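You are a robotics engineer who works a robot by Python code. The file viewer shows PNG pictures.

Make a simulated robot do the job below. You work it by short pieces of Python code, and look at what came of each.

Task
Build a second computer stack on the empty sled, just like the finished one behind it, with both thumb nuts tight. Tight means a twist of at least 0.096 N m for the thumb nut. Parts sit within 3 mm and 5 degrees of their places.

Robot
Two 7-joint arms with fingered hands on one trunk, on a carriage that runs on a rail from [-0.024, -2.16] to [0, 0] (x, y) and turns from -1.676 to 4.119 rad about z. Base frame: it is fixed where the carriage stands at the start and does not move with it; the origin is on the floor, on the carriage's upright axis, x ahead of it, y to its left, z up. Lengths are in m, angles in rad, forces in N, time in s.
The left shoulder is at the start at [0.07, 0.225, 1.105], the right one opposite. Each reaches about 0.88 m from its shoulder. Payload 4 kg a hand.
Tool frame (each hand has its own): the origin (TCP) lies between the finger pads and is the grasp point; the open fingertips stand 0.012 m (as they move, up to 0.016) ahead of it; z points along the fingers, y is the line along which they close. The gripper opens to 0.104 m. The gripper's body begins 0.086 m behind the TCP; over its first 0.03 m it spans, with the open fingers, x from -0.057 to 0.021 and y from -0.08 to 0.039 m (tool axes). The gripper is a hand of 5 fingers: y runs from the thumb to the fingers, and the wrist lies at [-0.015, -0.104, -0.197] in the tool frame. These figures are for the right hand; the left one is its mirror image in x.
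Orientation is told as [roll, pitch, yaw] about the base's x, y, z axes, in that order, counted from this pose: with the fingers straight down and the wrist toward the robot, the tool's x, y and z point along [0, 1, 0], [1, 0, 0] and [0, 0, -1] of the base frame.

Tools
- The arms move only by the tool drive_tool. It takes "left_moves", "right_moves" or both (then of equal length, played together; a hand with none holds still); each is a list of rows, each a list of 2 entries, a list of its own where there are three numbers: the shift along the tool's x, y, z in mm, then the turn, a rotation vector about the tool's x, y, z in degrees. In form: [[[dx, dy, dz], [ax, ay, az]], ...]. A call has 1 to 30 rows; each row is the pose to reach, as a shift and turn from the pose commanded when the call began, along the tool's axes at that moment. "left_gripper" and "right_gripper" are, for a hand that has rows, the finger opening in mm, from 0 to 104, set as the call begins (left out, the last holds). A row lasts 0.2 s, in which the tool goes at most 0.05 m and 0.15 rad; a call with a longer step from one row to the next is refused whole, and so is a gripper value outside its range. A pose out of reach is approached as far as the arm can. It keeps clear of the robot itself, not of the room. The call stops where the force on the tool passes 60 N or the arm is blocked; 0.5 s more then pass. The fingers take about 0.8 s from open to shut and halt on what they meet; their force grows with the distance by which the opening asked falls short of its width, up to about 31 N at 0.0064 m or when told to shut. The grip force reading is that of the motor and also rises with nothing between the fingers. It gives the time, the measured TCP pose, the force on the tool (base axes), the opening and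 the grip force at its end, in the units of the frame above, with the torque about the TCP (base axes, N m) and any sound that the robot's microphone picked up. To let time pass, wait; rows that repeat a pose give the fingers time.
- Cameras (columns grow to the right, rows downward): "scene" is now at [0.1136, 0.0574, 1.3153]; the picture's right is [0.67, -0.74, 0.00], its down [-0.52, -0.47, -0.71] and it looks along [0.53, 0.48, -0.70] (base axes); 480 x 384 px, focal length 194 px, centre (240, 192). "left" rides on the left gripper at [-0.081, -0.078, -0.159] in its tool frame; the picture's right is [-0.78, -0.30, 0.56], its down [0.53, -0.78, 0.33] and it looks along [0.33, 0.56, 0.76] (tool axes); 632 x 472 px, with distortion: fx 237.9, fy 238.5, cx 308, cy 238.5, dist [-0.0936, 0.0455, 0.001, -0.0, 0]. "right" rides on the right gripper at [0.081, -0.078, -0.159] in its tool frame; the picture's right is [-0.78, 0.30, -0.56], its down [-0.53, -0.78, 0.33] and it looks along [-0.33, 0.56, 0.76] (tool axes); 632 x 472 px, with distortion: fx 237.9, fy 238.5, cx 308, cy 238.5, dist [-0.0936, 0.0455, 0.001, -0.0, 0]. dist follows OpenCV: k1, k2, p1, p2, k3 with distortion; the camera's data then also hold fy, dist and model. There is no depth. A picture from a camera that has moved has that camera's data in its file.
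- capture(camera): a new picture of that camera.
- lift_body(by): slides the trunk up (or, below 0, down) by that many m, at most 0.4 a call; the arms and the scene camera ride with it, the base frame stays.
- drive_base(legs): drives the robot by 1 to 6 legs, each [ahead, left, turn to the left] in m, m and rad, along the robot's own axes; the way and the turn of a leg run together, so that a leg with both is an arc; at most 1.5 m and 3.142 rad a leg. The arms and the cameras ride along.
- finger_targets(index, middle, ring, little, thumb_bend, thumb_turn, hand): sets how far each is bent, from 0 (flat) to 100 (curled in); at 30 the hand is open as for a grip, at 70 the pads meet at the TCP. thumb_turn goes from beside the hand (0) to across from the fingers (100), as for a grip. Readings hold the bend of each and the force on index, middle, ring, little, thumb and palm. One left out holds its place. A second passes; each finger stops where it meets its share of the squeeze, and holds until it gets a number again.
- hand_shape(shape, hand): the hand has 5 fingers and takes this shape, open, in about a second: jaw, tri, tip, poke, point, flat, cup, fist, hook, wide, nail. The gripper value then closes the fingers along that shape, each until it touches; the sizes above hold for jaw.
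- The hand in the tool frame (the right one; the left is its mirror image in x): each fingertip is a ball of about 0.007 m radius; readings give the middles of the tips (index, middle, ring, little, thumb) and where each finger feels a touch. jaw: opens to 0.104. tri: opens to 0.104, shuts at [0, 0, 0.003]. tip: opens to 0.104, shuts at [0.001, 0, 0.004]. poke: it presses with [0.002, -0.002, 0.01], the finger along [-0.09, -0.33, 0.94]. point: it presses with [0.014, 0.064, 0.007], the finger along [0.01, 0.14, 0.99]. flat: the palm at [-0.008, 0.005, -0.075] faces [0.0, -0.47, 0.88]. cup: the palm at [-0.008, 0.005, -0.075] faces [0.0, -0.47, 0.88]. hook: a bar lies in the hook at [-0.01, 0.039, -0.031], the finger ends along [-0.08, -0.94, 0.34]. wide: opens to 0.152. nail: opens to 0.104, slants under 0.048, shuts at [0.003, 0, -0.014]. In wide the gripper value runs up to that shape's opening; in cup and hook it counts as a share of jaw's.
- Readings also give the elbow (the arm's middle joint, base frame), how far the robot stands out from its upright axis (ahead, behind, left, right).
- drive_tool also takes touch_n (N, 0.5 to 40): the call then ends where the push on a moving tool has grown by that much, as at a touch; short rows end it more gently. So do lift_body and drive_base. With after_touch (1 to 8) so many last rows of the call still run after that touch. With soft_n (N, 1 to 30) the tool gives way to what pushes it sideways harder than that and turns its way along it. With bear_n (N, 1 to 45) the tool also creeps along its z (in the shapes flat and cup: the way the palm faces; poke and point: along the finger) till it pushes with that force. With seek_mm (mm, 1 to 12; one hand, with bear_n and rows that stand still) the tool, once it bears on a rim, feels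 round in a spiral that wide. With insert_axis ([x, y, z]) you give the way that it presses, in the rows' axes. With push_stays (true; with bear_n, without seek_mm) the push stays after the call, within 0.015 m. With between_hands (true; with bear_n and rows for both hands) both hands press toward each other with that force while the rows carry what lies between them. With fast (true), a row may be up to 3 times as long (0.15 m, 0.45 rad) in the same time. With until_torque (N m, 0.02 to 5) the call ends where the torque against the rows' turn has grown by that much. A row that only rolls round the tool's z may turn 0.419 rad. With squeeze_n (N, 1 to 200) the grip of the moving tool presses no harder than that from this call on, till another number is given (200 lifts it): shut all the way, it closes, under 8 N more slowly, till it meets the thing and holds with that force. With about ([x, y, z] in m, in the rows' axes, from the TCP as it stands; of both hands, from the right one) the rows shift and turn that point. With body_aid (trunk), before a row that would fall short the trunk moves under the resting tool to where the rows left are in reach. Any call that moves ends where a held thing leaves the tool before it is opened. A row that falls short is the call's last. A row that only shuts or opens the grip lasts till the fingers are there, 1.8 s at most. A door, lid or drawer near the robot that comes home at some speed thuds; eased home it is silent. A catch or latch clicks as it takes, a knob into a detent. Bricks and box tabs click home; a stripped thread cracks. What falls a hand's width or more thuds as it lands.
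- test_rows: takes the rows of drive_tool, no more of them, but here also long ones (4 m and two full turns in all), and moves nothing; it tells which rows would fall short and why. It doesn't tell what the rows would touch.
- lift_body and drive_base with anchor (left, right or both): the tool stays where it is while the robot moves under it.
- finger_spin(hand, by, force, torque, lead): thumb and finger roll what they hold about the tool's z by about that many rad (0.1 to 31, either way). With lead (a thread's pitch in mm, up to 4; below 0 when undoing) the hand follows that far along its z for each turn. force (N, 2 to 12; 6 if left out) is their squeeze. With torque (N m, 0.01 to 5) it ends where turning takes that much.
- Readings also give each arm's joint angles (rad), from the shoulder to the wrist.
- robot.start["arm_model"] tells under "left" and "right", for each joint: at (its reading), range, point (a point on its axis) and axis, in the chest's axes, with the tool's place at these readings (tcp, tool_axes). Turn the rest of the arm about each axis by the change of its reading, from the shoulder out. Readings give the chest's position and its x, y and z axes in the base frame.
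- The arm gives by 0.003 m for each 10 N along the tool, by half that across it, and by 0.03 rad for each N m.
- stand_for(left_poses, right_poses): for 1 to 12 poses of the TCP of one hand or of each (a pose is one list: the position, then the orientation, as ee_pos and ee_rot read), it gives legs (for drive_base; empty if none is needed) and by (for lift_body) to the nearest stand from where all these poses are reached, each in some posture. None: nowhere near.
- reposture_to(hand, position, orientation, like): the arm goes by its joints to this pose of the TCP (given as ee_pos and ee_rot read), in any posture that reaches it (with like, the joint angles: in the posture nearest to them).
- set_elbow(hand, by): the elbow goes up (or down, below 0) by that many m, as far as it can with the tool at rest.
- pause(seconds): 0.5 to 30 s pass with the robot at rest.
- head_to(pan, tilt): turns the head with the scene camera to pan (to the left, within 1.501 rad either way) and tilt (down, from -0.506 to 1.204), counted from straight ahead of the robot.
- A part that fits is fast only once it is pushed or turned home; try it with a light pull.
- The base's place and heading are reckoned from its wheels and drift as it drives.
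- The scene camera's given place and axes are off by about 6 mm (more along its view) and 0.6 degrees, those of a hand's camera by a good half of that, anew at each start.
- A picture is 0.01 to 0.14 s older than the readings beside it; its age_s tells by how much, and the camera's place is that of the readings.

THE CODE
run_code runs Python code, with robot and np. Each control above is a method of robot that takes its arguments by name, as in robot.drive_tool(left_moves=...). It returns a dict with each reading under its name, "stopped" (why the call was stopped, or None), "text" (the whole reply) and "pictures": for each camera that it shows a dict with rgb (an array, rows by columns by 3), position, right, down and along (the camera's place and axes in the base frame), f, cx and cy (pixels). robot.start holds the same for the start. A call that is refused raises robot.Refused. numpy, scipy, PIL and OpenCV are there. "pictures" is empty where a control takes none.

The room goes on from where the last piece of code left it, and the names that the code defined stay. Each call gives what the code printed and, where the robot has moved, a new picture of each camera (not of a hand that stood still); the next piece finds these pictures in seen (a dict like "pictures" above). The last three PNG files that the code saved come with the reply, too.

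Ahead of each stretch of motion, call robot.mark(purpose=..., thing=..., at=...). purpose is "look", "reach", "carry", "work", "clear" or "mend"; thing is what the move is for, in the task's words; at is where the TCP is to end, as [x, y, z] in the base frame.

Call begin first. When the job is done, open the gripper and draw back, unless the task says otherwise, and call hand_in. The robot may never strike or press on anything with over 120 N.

Request:
begin()

```text
The code runs in /workdir/runs/start0.
time_s: 0.0
left_ee_pos: [0.4097, 0.4843, 1.1246]
left_ee_rot: [-0.001, 0.001, 0.001]
left_contact_force: [0.2, -0.5, -0.4]
left_torque: [0.02, 0.05, -0.01]
left_finger_gap: 0.1037
left_grip_force: 0.1
left_shape: jaw
left_bend: [30.0, 30.0, 30.0, 30.0, 30.0, 97.0]
left_finger forces: [0.1, 0.0, 0.0, 0.0, 0.1, 0.0]
left_fingertips: [[-0.0061, 0.0586, 0.0027], [0.0112, 0.0595, 0.0041], [0.0268, 0.0594, -0.0003], [0.0427, 0.0568, -0.0188], [-0.0005, -0.0586, 0.0019]]
left_joint angles: [0.604, 1.388, 0.286, 1.88, 1.466, -1.857, 0.265]
left_elbow: [0.1186, 0.5572, 1.0704]
right_ee_pos: [0.3074, 0.0612, 1.0196]
right_ee_rot: [0.002, 0.001, -0.002]
right_contact_force: [-0.3, 0.4, -0.9]
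right_torque: [0.01, -0.01, 0.0]
right_finger_gap: 0.1034
right_grip_force: 0.1
right_shape: jaw
right_bend: [30.0, 30.0, 30.0, 30.0, 30.0, 97.0]
right_finger forces: [0.1, 0.0, 0.0, 0.1, 0.0, 0.0]
right_fingertips: [[0.0062, 0.0572, 0.0026], [-0.0111, 0.0588, 0.0037], [-0.028, 0.059, -0.0001], [-0.0422, 0.0566, -0.0191], [-0.0001, -0.0594, 0.0028]]
right_joint angles: [2.222, 0.065, -1.536, 2.248, 1.595, -1.593, 2.185]
right_elbow: [0.3397, -0.2292, 1.3135]
trunk travel left (down, up): [-0.6, 0.34]
robot x, y, heading: [-0.0007, -0.0003, 0.002]
stands out: [0.487, 0.228, 0.626, 2.382]
chest position: [-0.0005, -0.0011, 1.1059]
chest axes: [[1.0, 0.0, 0.0], [0.0, 1.0, 0.0], [0.0, 0.0, 1.0]]
head pan, tilt: [0.737, 0.78]
at 0 s; pictures: scene, right, left
```

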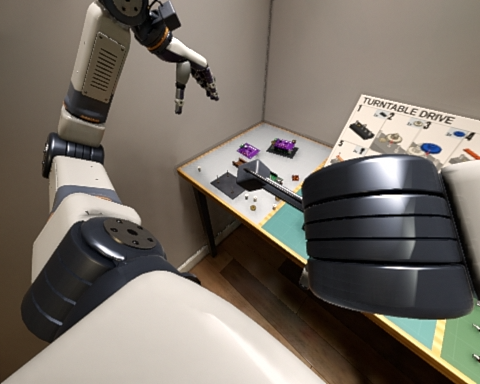

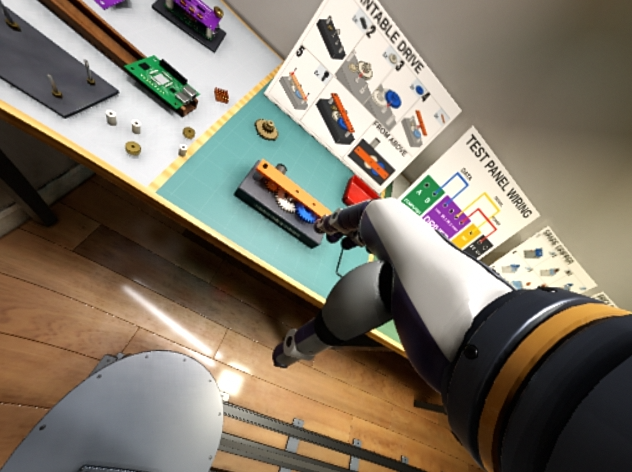

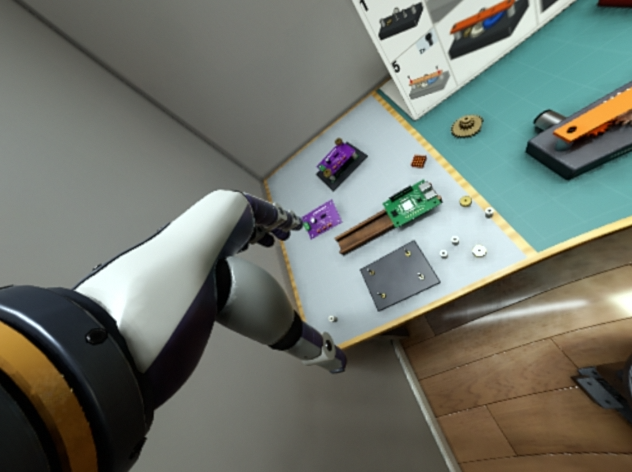

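```python
import numpy as np, cv2, json
from PIL import Image
S=robot.start
print(S.keys())
print({k:v for k,v in S.items() if k not in('pictures','text')})
for k,p in S['pictures'].items():
    print(k,{a:b for a,b in p.items() if a!='rgb'})
def crop(p,x0,y0,x1,y1,s,name):
    im=p['rgb'] if isinstance(p,dict) else p
    c=cv2.resize(im[y0:y1,x0:x1],None,fx=s,fy=s,interpolation=cv2.INTER_CUBIC)
    Image.fromarray(c).save(name)
P=S['pictures']
crop(P['left'],280,110,520,340,5,'a.png')
crop(P['right'],0,0,280,200,4,'b.png')
crop(P['scene'],170,110,340,240,6,'c.png')
```

```text
dict_keys(['stopped', 'text', 'time_s', 'left_ee_pos', 'left_ee_rot', 'left_contact_force', 'left_torque', 'left_finger_gap', 'left_grip_force', 'left_shape', 'left_bend', 'left_finger forces', 'left_fingertips', 'left_joint angles', 'left_elbow', 'right_ee_pos', 'right_ee_rot', 'right_contact_force', 'right_torque', 'right_finger_gap', 'right_grip_force', 'right_shape', 'right_bend', 'right_finger forces', 'right_fingertips', 'right_joint angles', 'right_elbow', 'trunk travel left (down, up)', 'robot x, y, heading', 'stands out', 'chest position', 'chest axes', 'head pan, tilt', 'pictures', 'arm_model'])
{'stopped': None, 'time_s': 0.0, 'left_ee_pos': [0.4097, 0.4843, 1.1246], 'left_ee_rot': [-0.001, 0.001, 0.001], 'left_contact_force': [0.2, -0.5, -0.4], 'left_torque': [0.02, 0.05, -0.01], 'left_finger_gap': 0.1037, 'left_grip_force': 0.1, 'left_shape': 'jaw', 'left_bend': [30.0, 30.0, 30.0, 30.0, 30.0, 97.0], 'left_finger forces': [0.1, 0.0, 0.0, 0.0, 0.1, 0.0], 'left_fingertips': [[-0.0061, 0.0586, 0.0027], [0.0112, 0.0595, 0.0041], [0.0268, 0.0594, -0.0003], [0.0427, 0.0568, -0.0188], [-0.0005, -0.0586, 0.0019]], 'left_joint angles': [0.604, 1.388, 0.286, 1.88, 1.466, -1.857, 0.265], 'left_elbow':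 [0.1186, 0.5572, 1.0704], 'right_ee_pos': [0.3074, 0.0612, 1.0196], 'right_ee_rot': [0.002, 0.001, -0.002], 'right_contact_force': [-0.3, 0.4, -0.9], 'right_torque': [0.01, -0.01, 0.0], 'right_finger_gap': 0.1034, 'right_grip_force': 0.1, 'right_shape': 'jaw', 'right_bend': [30.0, 30.0, 30.0, 30.0, 30.0, 97.0], 'right_finger forces': [0.1, 0.0, 0.0, 0.1, 0.0, 0.0], 'right_fingertips': [[0.0062, 0.0572, 0.0026], [-0.0111, 0.0588, 0.0037], [-0.028, 0.059, -0.0001], [-0.0422, 0.0566, -0.0191], [-0.0001, -0.0594, 0.0028]], 'right_joint angles': [2.222, 0.065, -1.536, 2.248, 1.595, -1.593, 2.185], 'right_elbow': [0.3397, -0.2292, 1.3135], 'trunk travel left (down, up)': [-0.6, 0.34], 'robot x, y, heading': [-0.0007, -0.0003, 0.002], 'stands out': [0.487, 0.228, 0.626, 2.382], 'chest position': [-0.0005, -0.0011, 1.1059], 'chest axes': [[1.0, 0.0, 0.0], [0.0, 1.0, 0.0], [0.0, 0.0, 1.0]], 'head pan, tilt': [0.737, 0.78], 'arm_model': {'left': {'at': [0.60441, 1.38771, 0.28641, 1.88042, 1.46555, -1.85668, 0.26442], 'range': [[-1.15192, 2.96706], [-0.40143, 2.56563], [-2.56563, 2.56563], [0.03491, 2.51327], [-2.86234, 2.86234], [-2.00713, 2.00713], [-3.00197, 3.00197]], 'point': [[0.07, 0.155, 0.0], [0.07, 0.225, 0.0], [0.0805, 0.3253, -0.0153], [0.1178, 0.5603, -0.0354], [0.182, 0.5537, 0.0465], [0.306, 0.4992, 0.2168], [0.3391, 0.4992, 0.1729]], 'axis': [[0.0, -1.0, 0.0], [0.8228, 0.0, 0.5683], [-0.1035, -0.9833, 0.1498], [0.7685, -0.1746, -0.6156], [-0.5699, 0.2506, -0.7826], [-0.2085, -0.9653, -0.1572], [-0.6018, 0.0, 0.7986]], 'slides': [False, False, False, False, False, False, False], 'tcp': [0.4104, 0.4842, 0.0196], 'tool_axes': [[-0.0002, 1.0, -0.0001], [1.0, 0.0002, 0.0], [0.0, -0.0001, -1.0]]}, 'right': {'at': [2.22198, 0.06493, -1.53659, 2.24833, 1.59523, -1.59296, 2.18498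], 'range': [[-1.15192, 2.96706], [-0.40143, 2.56563], [-2.56563, 2.56563], [0.03491, 2.51327], [-2.86234, 2.86234], [-2.00713, 2.00713], [-3.00197, 3.00197]], 'point': [[0.07, -0.155, 0.0], [0.07, -0.225, 0.0], [0.1509, -0.2316, 0.0617], [0.3405, -0.2271, 0.207], [0.3047, -0.1319, 0.1837], [0.2017, 0.046, 0.1124], [0.2348, 0.0461, 0.0685]], 'axis': [[0.0, -1.0, 0.0], [0.6061, 0.0, -0.7954], [0.7937, -0.0648, 0.6049], [-0.6075, -0.0341, 0.7936], [-0.4736, 0.8176, -0.3275], [0.6523, 0.5754, 0.4934], [0.6022, 0.0019, -0.7984]], 'slides': [False, False, False, False, False, False, False], 'tcp': [0.3062, 0.0615, -0.0847], 'tool_axes': [[-0.0003, 1.0, 0.0021], [1.0, 0.0003, 0.0005], [0.0005, 0.0021, -1.0]]}}}
scene {'position': array([0.1136, 0.0574, 1.3153]), 'right': array([ 0.6712, -0.7412,  0.    ]), 'down': array([-0.5217, -0.4724, -0.7105]), 'along': array([ 0.5266,  0.4769, -0.7037]), 'f': 193.7, 'cx': 240.0, 'cy': 192.0, 'age_s': 0.048}
right {'position': array([0.2263, 0.1427, 1.1797]), 'right': array([ 0.2954, -0.7777,  0.5549]), 'down': array([-0.7777, -0.5331, -0.3331]), 'along': array([ 0.5549, -0.3331, -0.7623]), 'f': 237.9, 'cx': 308.0, 'cy': 238.5, 'fy': 238.5, 'dist': array([-0.0936,  0.0455,  0.001 , -0.    ,  0.    ]), 'model': 'radial', 'age_s': 0.017}
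left {'position': array([0.332 , 0.4024, 1.283 ]), 'right': array([-0.2959, -0.7759, -0.5571]), 'down': array([-0.7772,  0.5346, -0.332 ]), 'along': array([ 0.5554,  0.3347, -0.7612]), 'f': 237.9, 'cx': 308.0, 'cy': 238.5, 'fy': 238.5, 'dist': array([-0.0936,  0.0455,  0.001 , -0.    ,  0.    ]), 'model': 'radial', 'age_s': 0.016}
at 0 s; pictures: a.png, b.png, c.png
```

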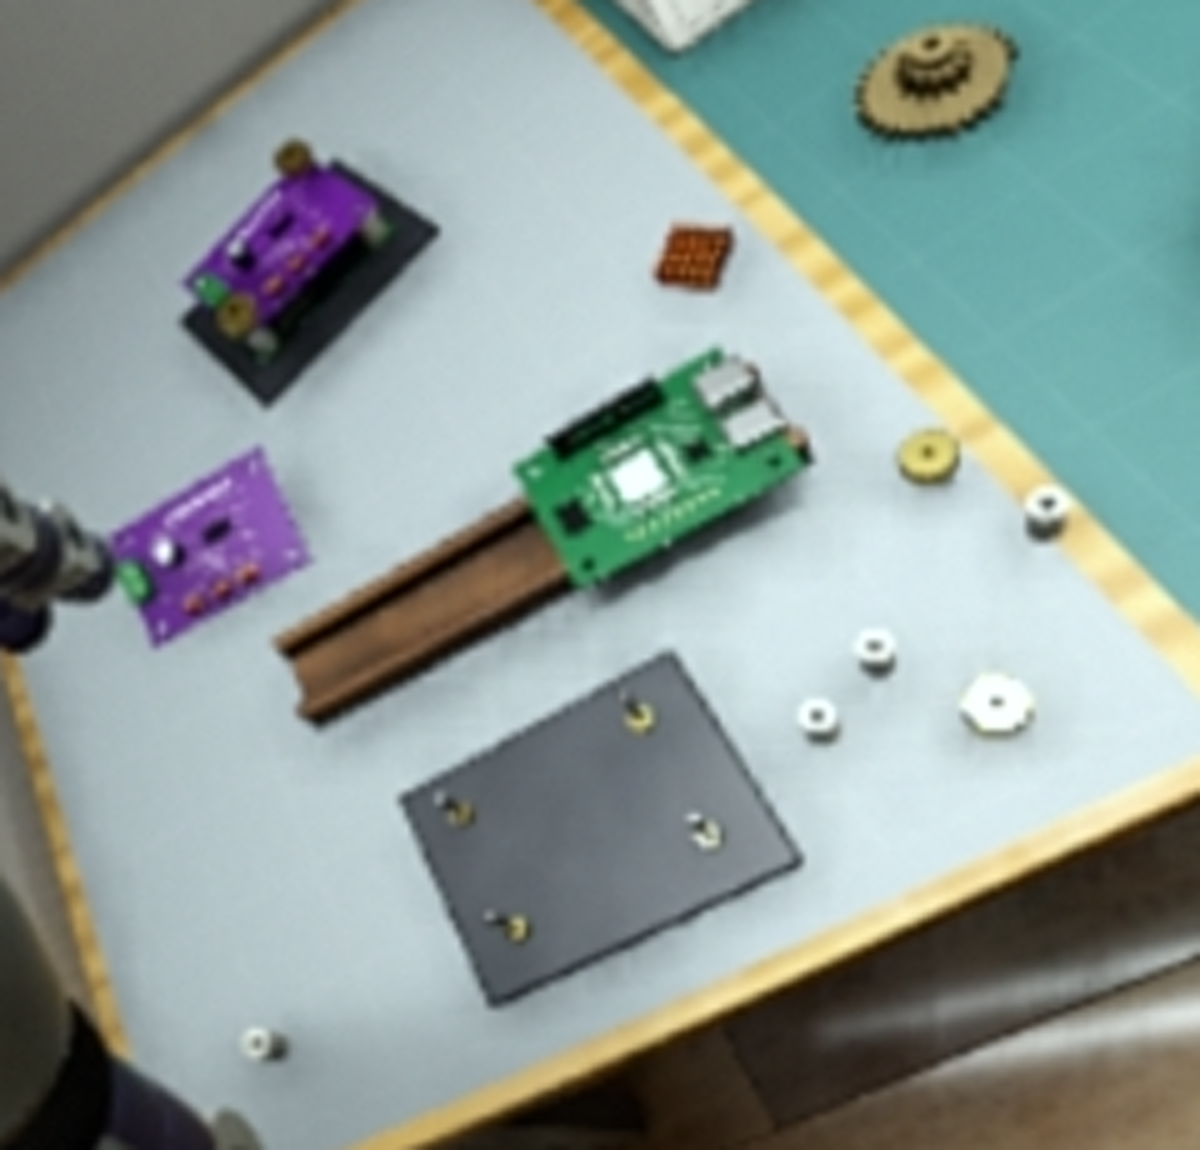

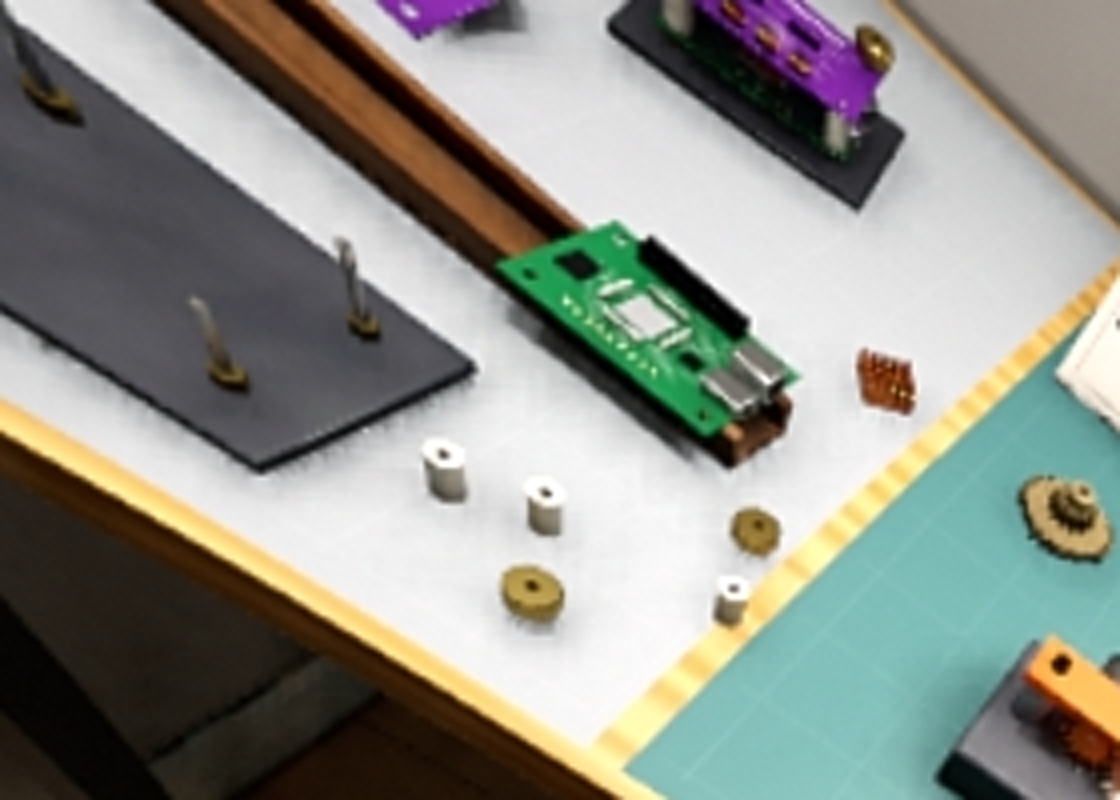

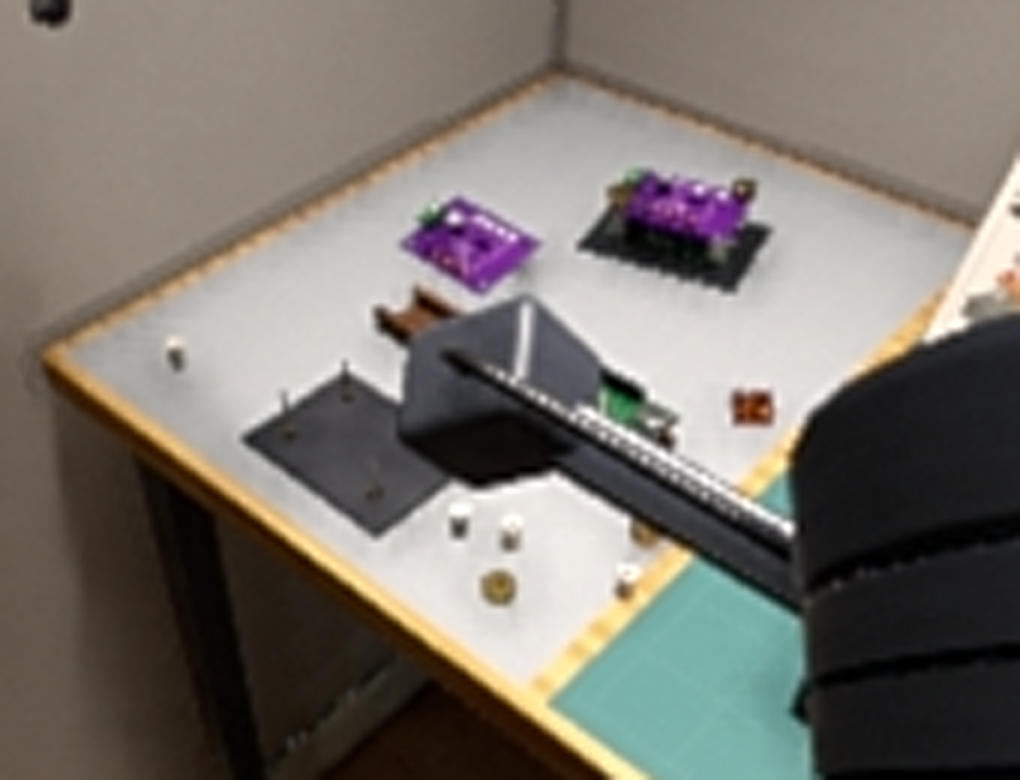

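```python
from scipy.spatial.transform import Rotation as Rot
from scipy.optimize import least_squares
def camK(p):
    return np.array([[p['f'],0,p['cx']],[0,p.get('fy',p['f']),p['cy']],[0,0,1.]]), np.array(p.get('dist',np.zeros(5)),float)
def camR(p):
    R=np.array([p['right'],p['down'],p['along']],float).T
    u,_,v=np.linalg.svd(R); return u@v
def ray(p,uv):
    K,d=camK(p)
    n=cv2.undistortPointsIter(np.array(uv,float).reshape(1,1,2),K,d,None,None,(3,100,1e-9)).ravel()
    v=camR(p)@np.array([n[0],n[1],1.]); return np.array(p['position'],float),v/np.linalg.norm(v)
def onz(p,uv,z):
    o,v=ray(p,uv); return o+v*(z-o[2])/v[2]
def proj(p,X):
    K,d=camK(p); X=np.atleast_2d(np.array(X,float))
    Xc=(X-np.array(p['position']))@camR(p)
    uv,_=cv2.projectPoints(Xc,np.zeros(3),np.zeros(3),K,d); return uv.reshape(-1,2)
def tri(obs):
    A=np.zeros((3,3));b=np.zeros(3);rs=[]
    for p,uv in obs:
        o,v=ray(p,uv);M=np.eye(3)-np.outer(v,v);A+=M;b+=M@o;rs.append((o,v))
    X=np.linalg.solve(A,b)
    return X,[round(1000*float(np.linalg.norm(np.cross(X-o,v))),1) for o,v in rs]
np.set_printoptions(precision=4,suppress=True,linewidth=150)
def L(x,y): return (P['left'],(280+(x+.5)/5-.5,110+(y+.5)/5-.5))
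def Rr(x,y): return (P['right'],((x+.5)/4-.5,(y+.5)/4-.5))
def Sc(x,y): return (P['scene'],(170+(x+.5)/6-.5,110+(y+.5)/6-.5))
pts={'sp1':[L(818,716),Rr(443,455),Sc(459,512)],
'sp2':[L(875,647),Rr(545,492),Sc(511,524)],
'sp3':[L(1046,504),Rr(733,587),Sc(627,573)],
'sp4':[L(257,1042),Sc(175,346)],
'nut1':[L(996,702),Rr(532,586),Sc(498,585)],
'nut2':[L(927,452),Rr(757,526)],
'hs':[L(695,255),Rr(886,378),Sc(752,405)],
'sledFR':[L(802,860),Rr(260,464),Sc(378,533)],
'sledBR':[L(671,651),Rr(476,366)],
'sledFL':[L(494,1003),Sc(243,438)],
'sledBL':[L(399,798),Sc(345,371)],
'studFR':[L(706,833),Rr(229,374),Sc(374,493)],
'studBR':[L(640,715),Rr(365,324)],
'studBL':[L(459,811),Rr(50,98),Sc(348,393)],
'studFL':[L(514,928),Sc(289,432)],
'gFL':[L(583,588),Rr(497,265)],
'gBL':[L(514,468),Rr(614,222)],
'gBR':[L(718,348),Rr(801,378)],
'gFR':[L(808,452),Rr(709,437)],
'chip':[L(640,477),Rr(645,315)],
'pFR':[L(312,558),Rr(418,36),Sc(481,292)],
'pFL':[L(158,646),Sc(402,243)],
'pBR':[L(260,447),Sc(541,243)],
'fnutBR':[L(293,156),Rr(874,46),Sc(743,188)],
'fnutFL':[L(234,313),Sc(620,194)],
'fsledFR':[L(438,231),Rr(859,205),Sc(735,291)],
'fsledFL':[L(267,404),Rr(609,24),Sc(579,244)],
'tabFL':[(P['left'],(311,357)),Sc(42,357)],
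'tabBL':[(P['left'],(262,180)),Sc(560,70)],
}
for k,o in pts.items(): print(k,*tri(o))
```

```text
sp1 [0.4764 0.3635 0.8213] [5.4, 5.0, 8.4]
sp2 [0.488  0.3339 0.8224] [5.7, 5.1, 8.8]
sp3 [0.5013 0.2618 0.8236] [5.2, 4.7, 8.5]
sp4 [0.4672 0.6146 0.8272] [6.2, 6.2]
nut1 [0.4524 0.3136 0.8157] [5.4, 4.7, 8.0]
nut2 [0.5448 0.2765 0.8062] [0.7, 0.7]
hs [0.6839 0.2891 0.813 ] [4.7, 6.0, 10.2]
sledFR [0.438  0.3948 0.8106] [6.7, 5.5, 9.4]
sledBR [0.5333 0.3952 0.7967] [1.5, 1.5]
sledFL [0.4416 0.5184 0.817 ] [6.8, 6.8]
sledBL [0.5351 0.5184 0.8153] [6.2, 6.2]
studFR [0.4611 0.419  0.812 ] [5.3, 5.0, 8.2]
studBR [0.5135 0.4192 0.8033] [1.0, 1.0]
studBL [0.5177 0.4991 0.8103] [5.4, 5.8, 9.6]
studFL [0.4628 0.4977 0.8201] [6.9, 6.9]
gFL [0.5692 0.4105 0.8154] [1.2, 1.2]
gBL [0.6376 0.4072 0.8142] [0.2, 0.2]
gBR [0.6309 0.3099 0.815 ] [0.9, 0.9]
gFR [0.5638 0.312  0.8174] [1.5, 1.5]
chip [0.5969 0.3666 0.8183] [0.8, 0.8]
pFR [0.6705 0.5089 0.805 ] [4.8, 7.2, 10.8]
pFL [0.6752 0.5973 0.8149] [8.0, 8.0]
pBR [0.728  0.5004 0.8312] [6.2, 6.2]
fnutBR [0.8631 0.4095 0.8483] [3.1, 6.7, 9.7]
fnutFL [0.7916 0.4756 0.8544] [5.8, 5.8]
fsledFR [0.7972 0.37   0.8064] [5.3, 5.5, 10.5]
fsledFL [0.7686 0.4926 0.8075] [4.7, 6.4, 10.7]
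tabFL [0.417  0.7064 0.7998] [4.7, 4.7]
tabBL [1.0155 0.6985 0.806 ] [6.1, 6.1]
at 0 s; pictures: none, as the robot has not moved
```

```python
import time,datetime
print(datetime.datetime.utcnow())
def cap(cam,n=1):
    acc=None
    for i in range(n):
        r=robot.capture(camera=cam)
        p=r['pictures'][cam]
        acc=p['rgb'].astype(np.float32) if acc is None else acc+p['rgb']
    p=dict(p); p['f32']=acc/n; p['rgb']=np.clip(acc/n+.5,0,255).astype(np.uint8); p['read']={k:v for k,v in r.items() if k not in('pictures',)}
    return p
t=time.time()
l0=cap('left',4); r0=cap('right',4)
print(time.time()-t, l0['read'])
def crop(p,x0,y0,x1,y1,s,name=None,g=1.0):
    im=p.get('f32',p['rgb']) if isinstance(p,dict) else p
    c=cv2.resize(im[y0:y1,x0:x1].astype(np.float32),None,fx=s,fy=s,interpolation=cv2.INTER_LANCZOS4)
    c=(np.clip(c/255,0,1)**g*255).astype(np.uint8)
    if name: Image.fromarray(c).save(name)
    return c
crop(l0,305,125,380,200,12,'a.png',0.6)
crop(r0,145,0,235,60,12,'b.png',0.6)
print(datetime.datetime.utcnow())
```

```text
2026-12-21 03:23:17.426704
7.828196287155151 {'stopped': None, 'text': 'taken', 'taken': ''}
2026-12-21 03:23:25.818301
at 0 s; pictures: a.png, b.png
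```

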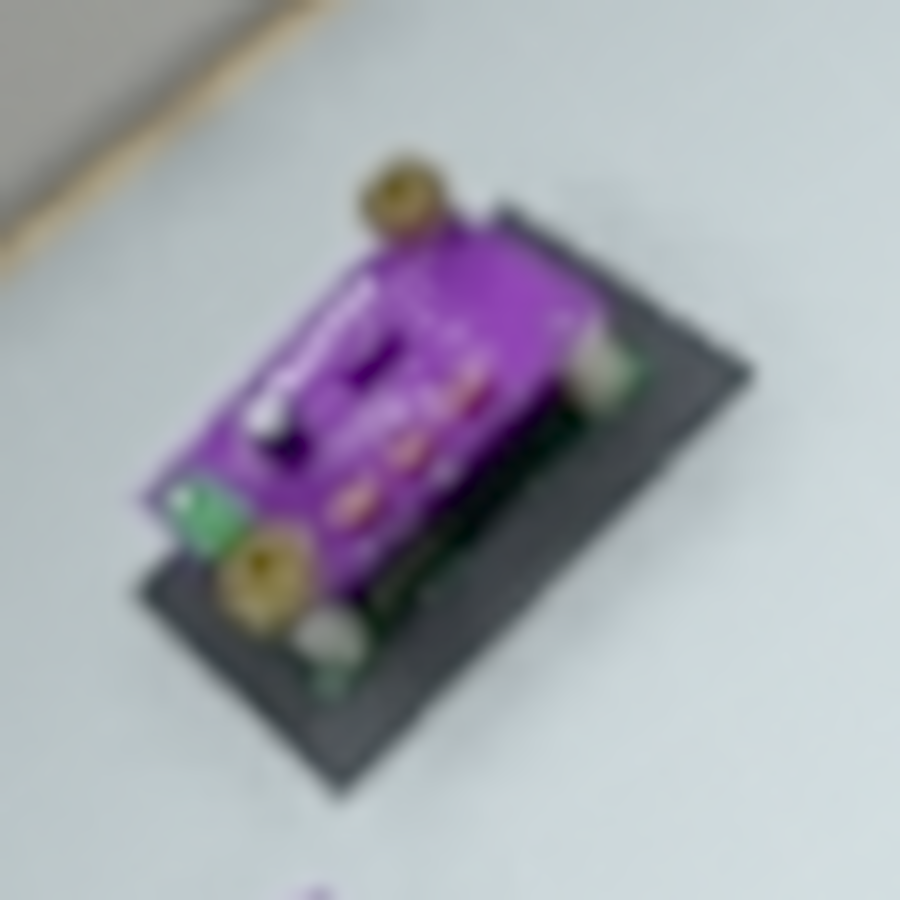

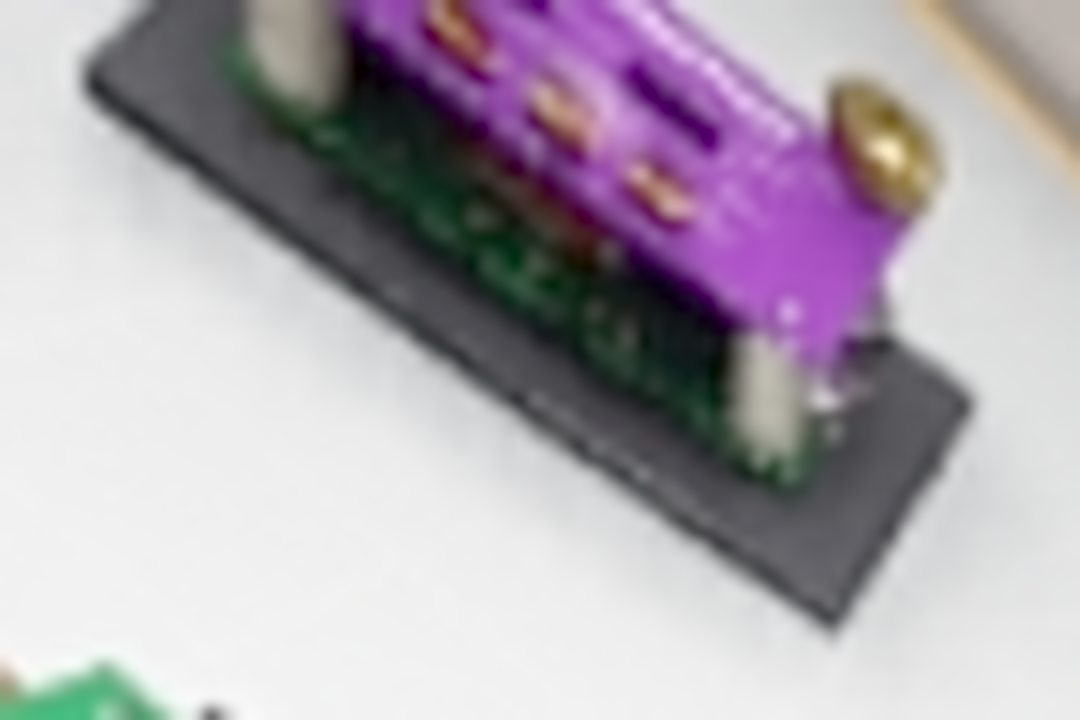

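```python
R0=np.array([[0,1,0],[1,0,0],[0,0,-1.]]).T
def Rof(rpy): return Rot.from_euler('xyz',rpy).as_matrix()@R0
def rpyof(R): return Rot.from_matrix(R@R0.T).as_euler('xyz')
last=dict(S); LOG=[]
def upd(r,show=True,h='left'):
    global last
    last={**last,**{k:v for k,v in r.items() if k!='pictures'}}
    LOG.append({k:v for k,v in r.items() if k!='pictures'})
    if show:
        print('t',r.get('time_s'),'stopped',r.get('stopped'))
        for k in ('ee_pos','ee_rot','contact_force','torque','finger_gap','grip_force','finger forces','elbow'):
            print('  ',k,r.get(h+'_'+k),end=';')
        print()
        ex={k:v for k,v in r.items() if k not in S and k!='pictures'}
        if ex: print('   extra',ex)
    return r
def pose(h='left'): return np.array(last[h+'_ee_pos'],float),Rof(last[h+'_ee_rot'])
def rows_to(way,h='left',v=0.03,w=0.10,nmin=3,n=None,ease=True):
    """way: list of (pos, R or rpy); a smooth path from the measured pose"""
    from scipy.interpolate import PchipInterpolator
    p0,Ra=pose(h)
    W=[np.zeros(6)]
    for p,R in way:
        R=Ra if R is None else (Rof(R) if np.ndim(R)==1 else R)
        W.append(np.r_[Ra.T@(np.array(p,float)-p0),Rot.from_matrix(Ra.T@R).as_rotvec()])
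    W=np.array(W); d=np.diff(W,axis=0)
    c=np.maximum(np.linalg.norm(d[:,:3],axis=1)/v,np.linalg.norm(d[:,3:],axis=1)/w)+1e-6
    s=np.r_[0,np.cumsum(c)]
    B=W@np.block([[Ra.T,np.zeros((3,3))],[np.zeros((3,3)),np.eye(3)]])
    f=PchipInterpolator(s,B,axis=0)
    if n is None: n=int(min(30,max(nmin,np.ceil(s[-1]*(1.3 if ease else 1)))))
    u=np.arange(1,n+1)/n
    if ease: u=0.4*u+0.6*(3*u**2-2*u**3)
    Q=f(u*s[-1])
    return [[(Ra.T@q[:3]*1000).round(3).tolist(),np.degrees(q[3:]).round(4).tolist()] for q in Q]
def go(way,h='left',grip=None,v=0.03,w=0.10,nmin=3,n=None,ease=True,hold=0,show=True,**kw):
    rows=rows_to(way,h,v,w,nmin,n,ease); rows+= [rows[-1]]*hold
    a={h+'_moves':rows}
    if grip is not None: a[h+'_gripper']=grip
    return upd(robot.drive_tool(**a,**kw),show,h)
def test(way,h='left',**k):
    r=robot.test_rows(**{h+'_moves':rows_to(way,h,**k)}); print(r['text']); return r
V={}
def view(name,cam='left',n=3):
    p=cap(cam,n); p['st']=dict(last); p['cam']=cam; V[name]=p; return p
for nm,p,c in(('l0',l0,'left'),('r0',r0,'right')):
    p['st']=dict(last);p['cam']=c;V[nm]=p
test([((0.49,0.47,0.89),(0,0,0))])
test([((0.49,0.47,0.89),(0,0,0)),((0.60,0.36,0.82),(0,0,-0.05)),((0.70,0.55,0.81),(0,0,0))])
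```

```text
every row is in reach
left fingertips at the last pose, as now bent (base frame): [[0.549, 0.464, 0.887], [0.55, 0.481, 0.886], [0.551, 0.498, 0.89], [0.548, 0.513, 0.909], [0.432, 0.47, 0.888]]
every row is in reach
left fingertips at the last pose, as now bent (base frame): [[0.759, 0.544, 0.807], [0.76, 0.561, 0.806], [0.761, 0.578, 0.81], [0.758, 0.593, 0.829], [0.642, 0.55, 0.808]]
at 0 s; pictures: scene
```

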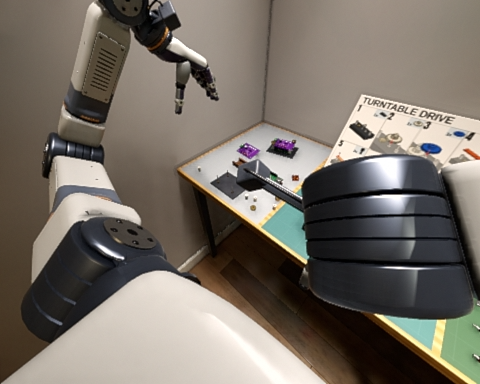

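```python
robot.mark(purpose="reach",thing="green computer board (passing over the empty sled)",at=[0.50,0.47,0.875])
go([((0.50,0.47,0.875),(0,0,0))],grip=90)
l1=view('l1')
crop(l1,200,60,560,400,3,'a.png')
```

```text
t 2.9 stopped None
   ee_pos [0.4997, 0.4705, 0.876];   ee_rot [-0.001, 0.002, 0.001];   contact_force [0.0, 0.0, -0.6];   torque [-0.01, 0.0, 0.01];   finger_gap 0.0909;   grip_force 0.1;   finger forces [0.0, 0.1, 0.0, 0.0, 0.0, 0.0];   elbow [0.1139, 0.5109, 0.9241];
   extra {"left joints allow a turn about the tool's z of": [3.142, -2.618]}
at 3 s; pictures: scene, left, a.png
```

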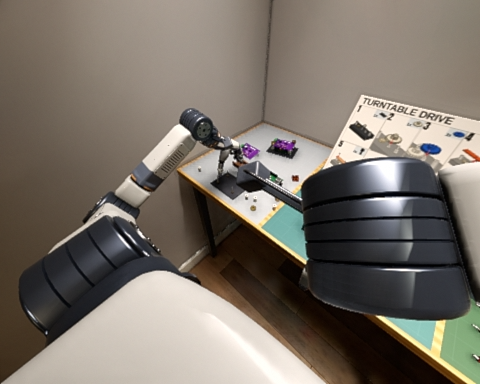

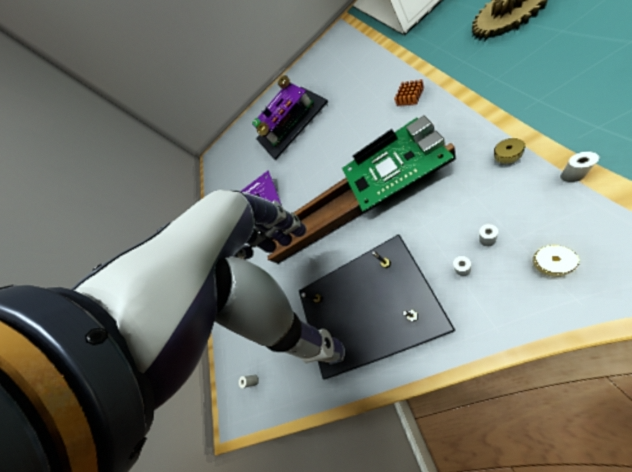

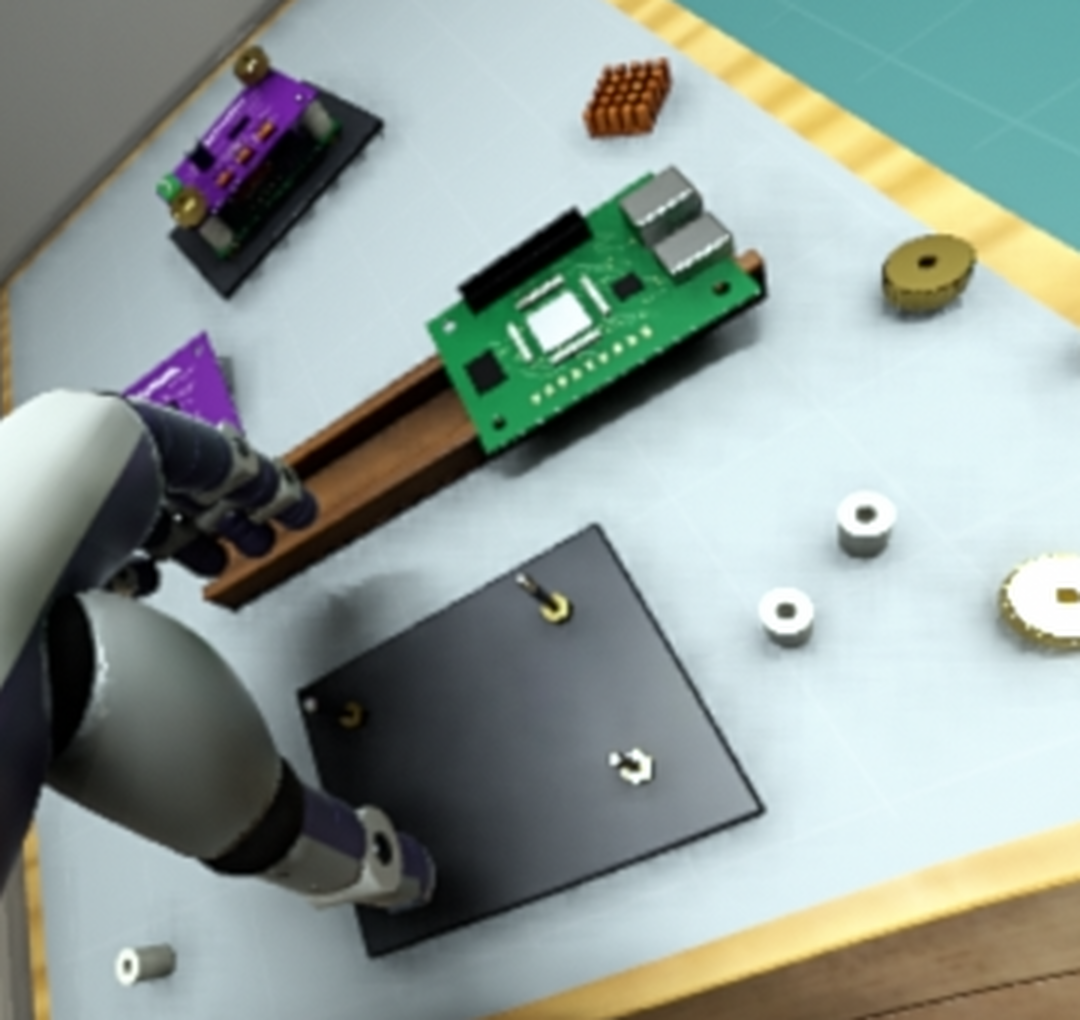

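```python
crop(l1,335,105,465,220,9,'a.png',0.8)
crop(l1,290,225,510,345,6,'b.png',0.6)
crop(l1,245,70,335,165,12,'c.png',0.55)
```

```text
at 3 s; pictures: a.png, b.png, c.png
```

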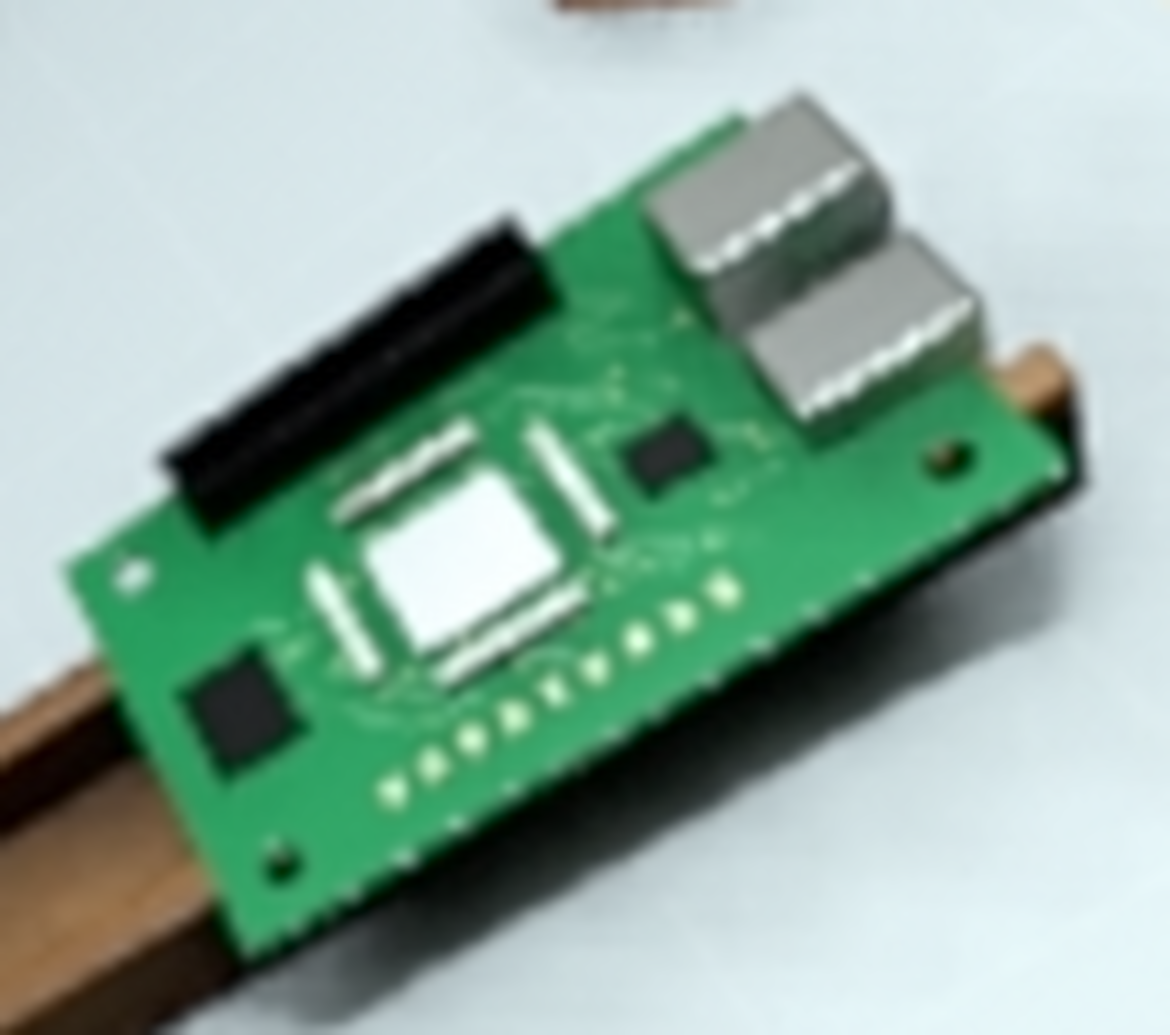

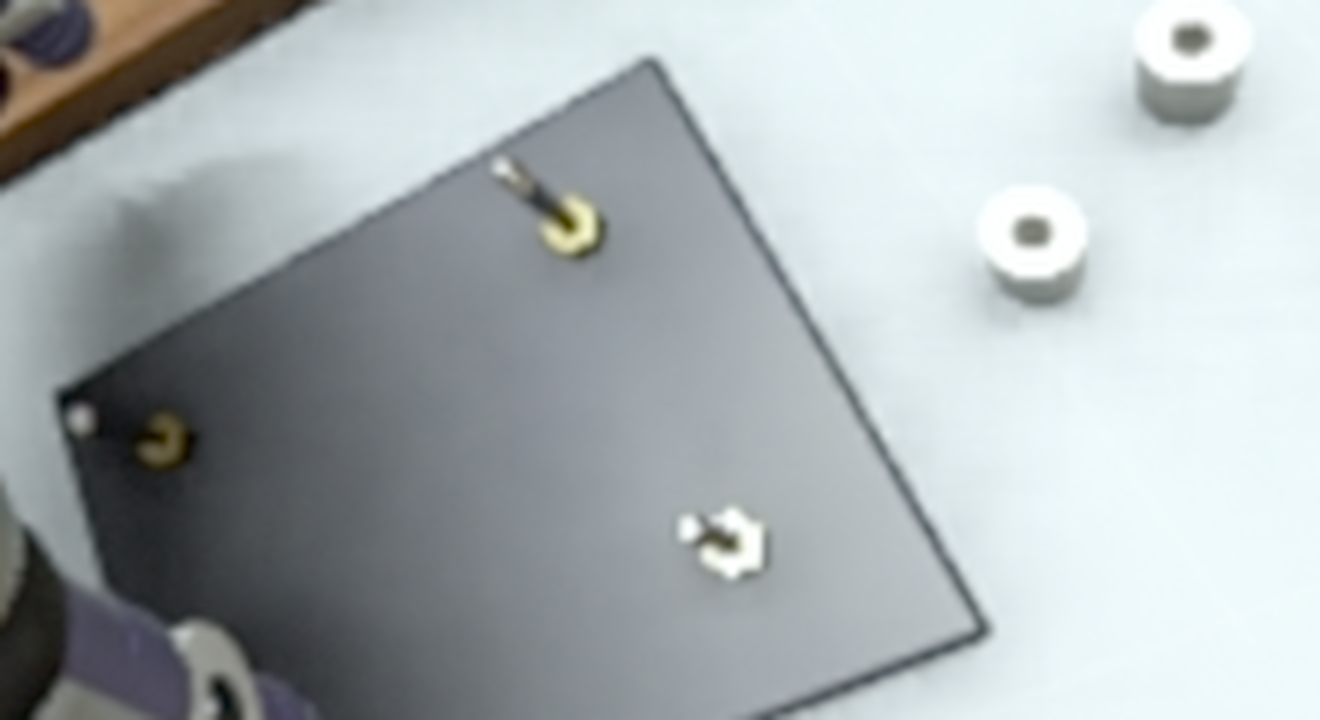

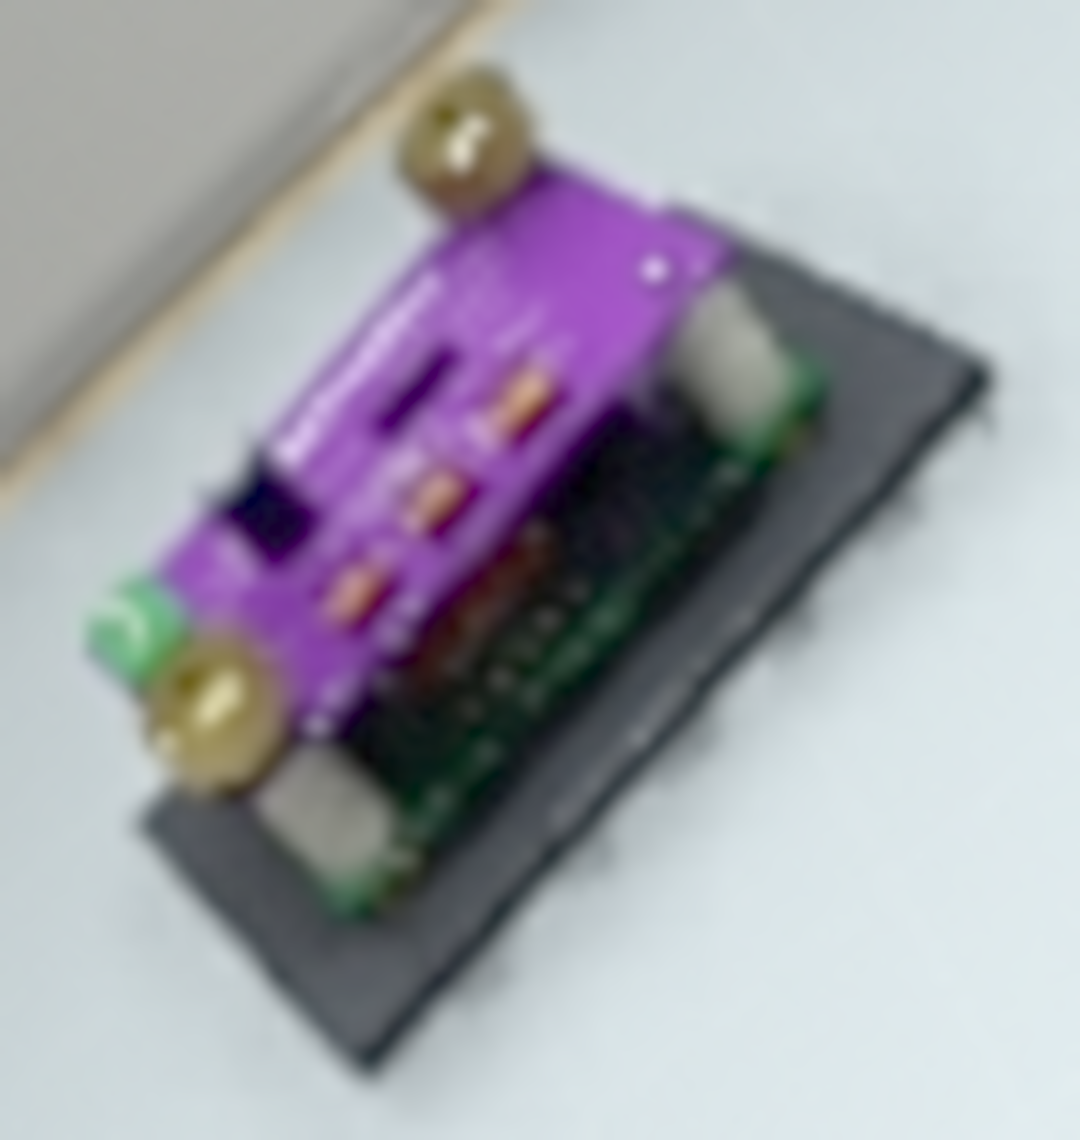

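```python
def px(x,y,x0,y0,s): return (x0+(x+.5)/s-.5,y0+(y+.5)/s-.5)
A=lambda x,y:(l1,px(x,y,335,105,9)); B=lambda x,y:(l1,px(x,y,290,225,6)); C=lambda x,y:(l1,px(x,y,245,70,12)); D=lambda x,y:(l1,px(x,y,200,60,3))
pts={'sp1':[L(818,716),Rr(443,455),B(1032,231)],
'sp2':[L(875,647),Rr(545,492),B(1191,39)],
'sp4':[L(257,1042),D(127,966)],
'nut1':[L(996,702),Rr(532,586),D(1067,596)],
'nut2':[L(927,452),Rr(757,526),D(927,262)],
'sledFR':[L(802,860),Rr(260,464),B(989,630)],
'sledBR':[L(671,651),Rr(476,366),B(653,55)],
'sledFL':[L(494,1003),D(371,957)],
'sledBL':[L(399,798),B(54,394)],
'hexFR':[L(706,833),Rr(229,374),B(732,543)],
'hexBR':[L(640,715),Rr(365,324),B(571,226)],
'hexBL':[L(459,811),Rr(50,98),B(163,440)],
'tipFR':[L(693,820),Rr(196,302),B(688,527)],
'tipBR':[L(624,695),Rr(342,243),B(502,166)],
'tipBL':[L(441,798),B(80,418)],
'gFL':[L(583,588),Rr(497,265),A(245,958)],
'gBL':[L(514,468),Rr(614,222),A(62,567)],
'gBR':[L(718,348),Rr(801,378),A(737,110)],
'gFR':[L(808,452),Rr(709,437),A(1068,468)],
'hFL':[L(588,566),Rr(529,274),A(282,863)],
'hBL':[L(533,471),Rr(620,238),A(132,574)],
'hFR':[L(776,461),Rr(704,414),A(948,457)],
'chip':[L(640,477),Rr(645,315),A(462,560)],
'pBR':[L(260,447),D(205,331)],
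'fnutBR':[L(293,156),Rr(874,46),C(462,140)],
'fsledFR':[L(438,231),Rr(859,205),C(992,372)],
'fsledFL':[L(267,404),Rr(609,24),C(368,1072)],
}
for k,o in pts.items(): print(k,*tri(o), '| left only',*tri([q for q in o if q[0] is not P['right']]))
def ortho(p,x0,x1,y0,y1,z,res=0.0002,name=None,g=0.8,grid=0.01):
    """top view: up=+x, left=+y"""
    xs=np.arange(x1,x0,-res); ys=np.arange(y1,y0,-res)
    X,Y=np.meshgrid(xs,ys,indexing='ij')
    Pw=np.stack([X,Y,np.full_like(X,z)],-1).reshape(-1,3)
    uv=projf(p,Pw).reshape(len(xs),len(ys),2).astype(np.float32)
    im=cv2.remap(p.get('f32',p['rgb']).astype(np.float32),uv[...,0],uv[...,1],cv2.INTER_CUBIC)
    im=(np.clip(im/255,0,1)**g*255).astype(np.uint8).copy()
    if grid:
        for x in np.arange(np.ceil(x0/grid)*grid,x1,grid):
            r=int(round((x1-x)/res)); im[r:r+1,::4]=(255,0,0); cv2.putText(im,'%.0f'%(x*1000),(2,r-2),0,0.4,(255,0,0),1)
        for y in np.arange(np.ceil(y0/grid)*grid,y1,grid):
            c=int(round((y1-y)/res)); im[::4,c:c+1]=(255,0,0); cv2.putText(im,'%.0f'%(y*1000),(c+2,12),0,0.4,(255,0,0),1)
    if name: Image.fromarray(im).save(name)
    return im
def projf(p,X):
    K,d=camK(p); Xc=(np.atleast_2d(X)-np.array(p['position']))@camR(p)
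    x=Xc[:,0]/Xc[:,2];y=Xc[:,1]/Xc[:,2];r2=x*x+y*y
    k=1+d[0]*r2+d[1]*r2*r2+d[4]*r2**3
    xd=x*k+2*d[2]*x*y+d[3]*(r2+2*x*x); yd=y*k+d[2]*(r2+2*y*y)+2*d[3]*x*y
    return np.stack([K[0,0]*xd+K[0,2],K[1,1]*yd+K[1,2]],-1)
ortho(l1,0.42,0.76,0.24,0.56,0.815,0.0003,'a.png',grid=0.02);
```

```text
sp1 [0.4761 0.3655 0.8113] [1.3, 2.1, 0.9] | left only [0.4782 0.365  0.8002] [0.0, 0.0]
sp2 [0.4879 0.3353 0.8125] [1.7, 1.9, 0.3] | left only [0.4872 0.3357 0.812 ] [0.7, 0.7]
sp4 [0.4635 0.6195 0.8246] [0.5, 0.5] | left only [0.4635 0.6195 0.8246] [0.5, 0.5]
nut1 [0.4511 0.3146 0.8071] [1.3, 2.2, 1.0] | left only [0.4498 0.3157 0.8088] [0.2, 0.2]
nut2 [0.5448 0.2763 0.8071] [1.2, 0.4, 1.0] | left only [0.541  0.2793 0.8146] [0.6, 0.6]
sledFR [0.4359 0.3981 0.8001] [1.4, 3.7, 2.4] | left only [0.4338 0.3991 0.8047] [0.4, 0.4]
sledBR [0.5343 0.3958 0.7959] [1.8, 1.3, 1.0] | left only [0.5179 0.3959 0.8317] [0.5, 0.5]
sledFL [0.4373 0.5235 0.8129] [0.6, 0.6] | left only [0.4373 0.5235 0.8129] [0.6, 0.6]
sledBL [0.5319 0.5226 0.8104] [0.4, 0.4] | left only [0.5319 0.5226 0.8104] [0.4, 0.4]
hexFR [0.4595 0.4223 0.803 ] [0.5, 2.8, 2.4] | left only [0.4557 0.422  0.8158] [0.2, 0.2]
hexBR [0.5138 0.4205 0.8023] [1.2, 1.7, 1.9] | left only [0.5035 0.4188 0.8273] [0.0, 0.0]
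hexBL [0.5175 0.505  0.8006] [1.3, 2.5, 3.2] | left only [0.5109 0.5007 0.816 ] [0.1, 0.1]
tipFR [0.4593 0.4226 0.8295] [1.0, 2.9, 2.1] | left only [0.4563 0.4226 0.8375] [0.4, 0.4]
tipBR [0.5129 0.4204 0.8352] [2.3, 1.6, 2.1] | left only [0.5004 0.4182 0.8627] [0.9, 0.9]
tipBL [0.5086 0.4985 0.8453] [0.6, 0.6] | left only [0.5086 0.4985 0.8453] [0.6, 0.6]
gFL [0.5711 0.4125 0.8138] [2.5, 1.5, 2.8] | left only [0.5547 0.4113 0.8407] [0.9, 0.9]
gBL [0.6384 0.4078 0.8155] [1.7, 1.6, 3.2] | left only [0.6251 0.4073 0.833 ] [0.3, 0.3]
gBR [0.6314 0.31   0.8162] [1.9, 0.9, 2.3] | left only [0.6211 0.314  0.8296] [0.8, 0.8]
gFR [0.565  0.3128 0.8152] [2.3, 1.1, 1.3] | left only [0.5758 0.3075 0.7971] [0.5, 0.5]
hFL [0.5787 0.4045 0.8138] [2.2, 0.9, 2.0] | left only [0.5645 0.4041 0.8366] [0.3, 0.3]
hBL [0.6321 0.4012 0.8145] [1.5, 0.8, 1.8] | left only [0.6223 0.4012 0.8271] [0.1, 0.1]
hFR [0.5717 0.3218 0.8166] [1.8, 0.7, 1.4] | left only [0.5643 0.3249 0.8286] [1.0, 1.0]
chip [0.5982 0.3673 0.8179] [1.6, 0.6, 1.7] | left only [0.5884 0.3688 0.8321] [0.7, 0.7]
pBR [0.7254 0.5036 0.8257] [0.0, 0.0] | left only [0.7254 0.5036 0.8257] [0.0, 0.0]
fnutBR [0.8635 0.4103 0.8438] [0.6, 3.0, 3.0] | left only [0.8561 0.4104 0.85  ] [0.8, 0.8]
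fsledFR [0.797  0.3714 0.8012] [1.3, 1.4, 2.4] | left only [0.7866 0.3725 0.8102] [0.4, 0.4]
fsledFL [0.7702 0.4954 0.8002] [0.7, 1.5, 2.2] | left only [0.7623 0.4937 0.8077] [0.2, 0.2]
at 3 s; pictures: a.png
```

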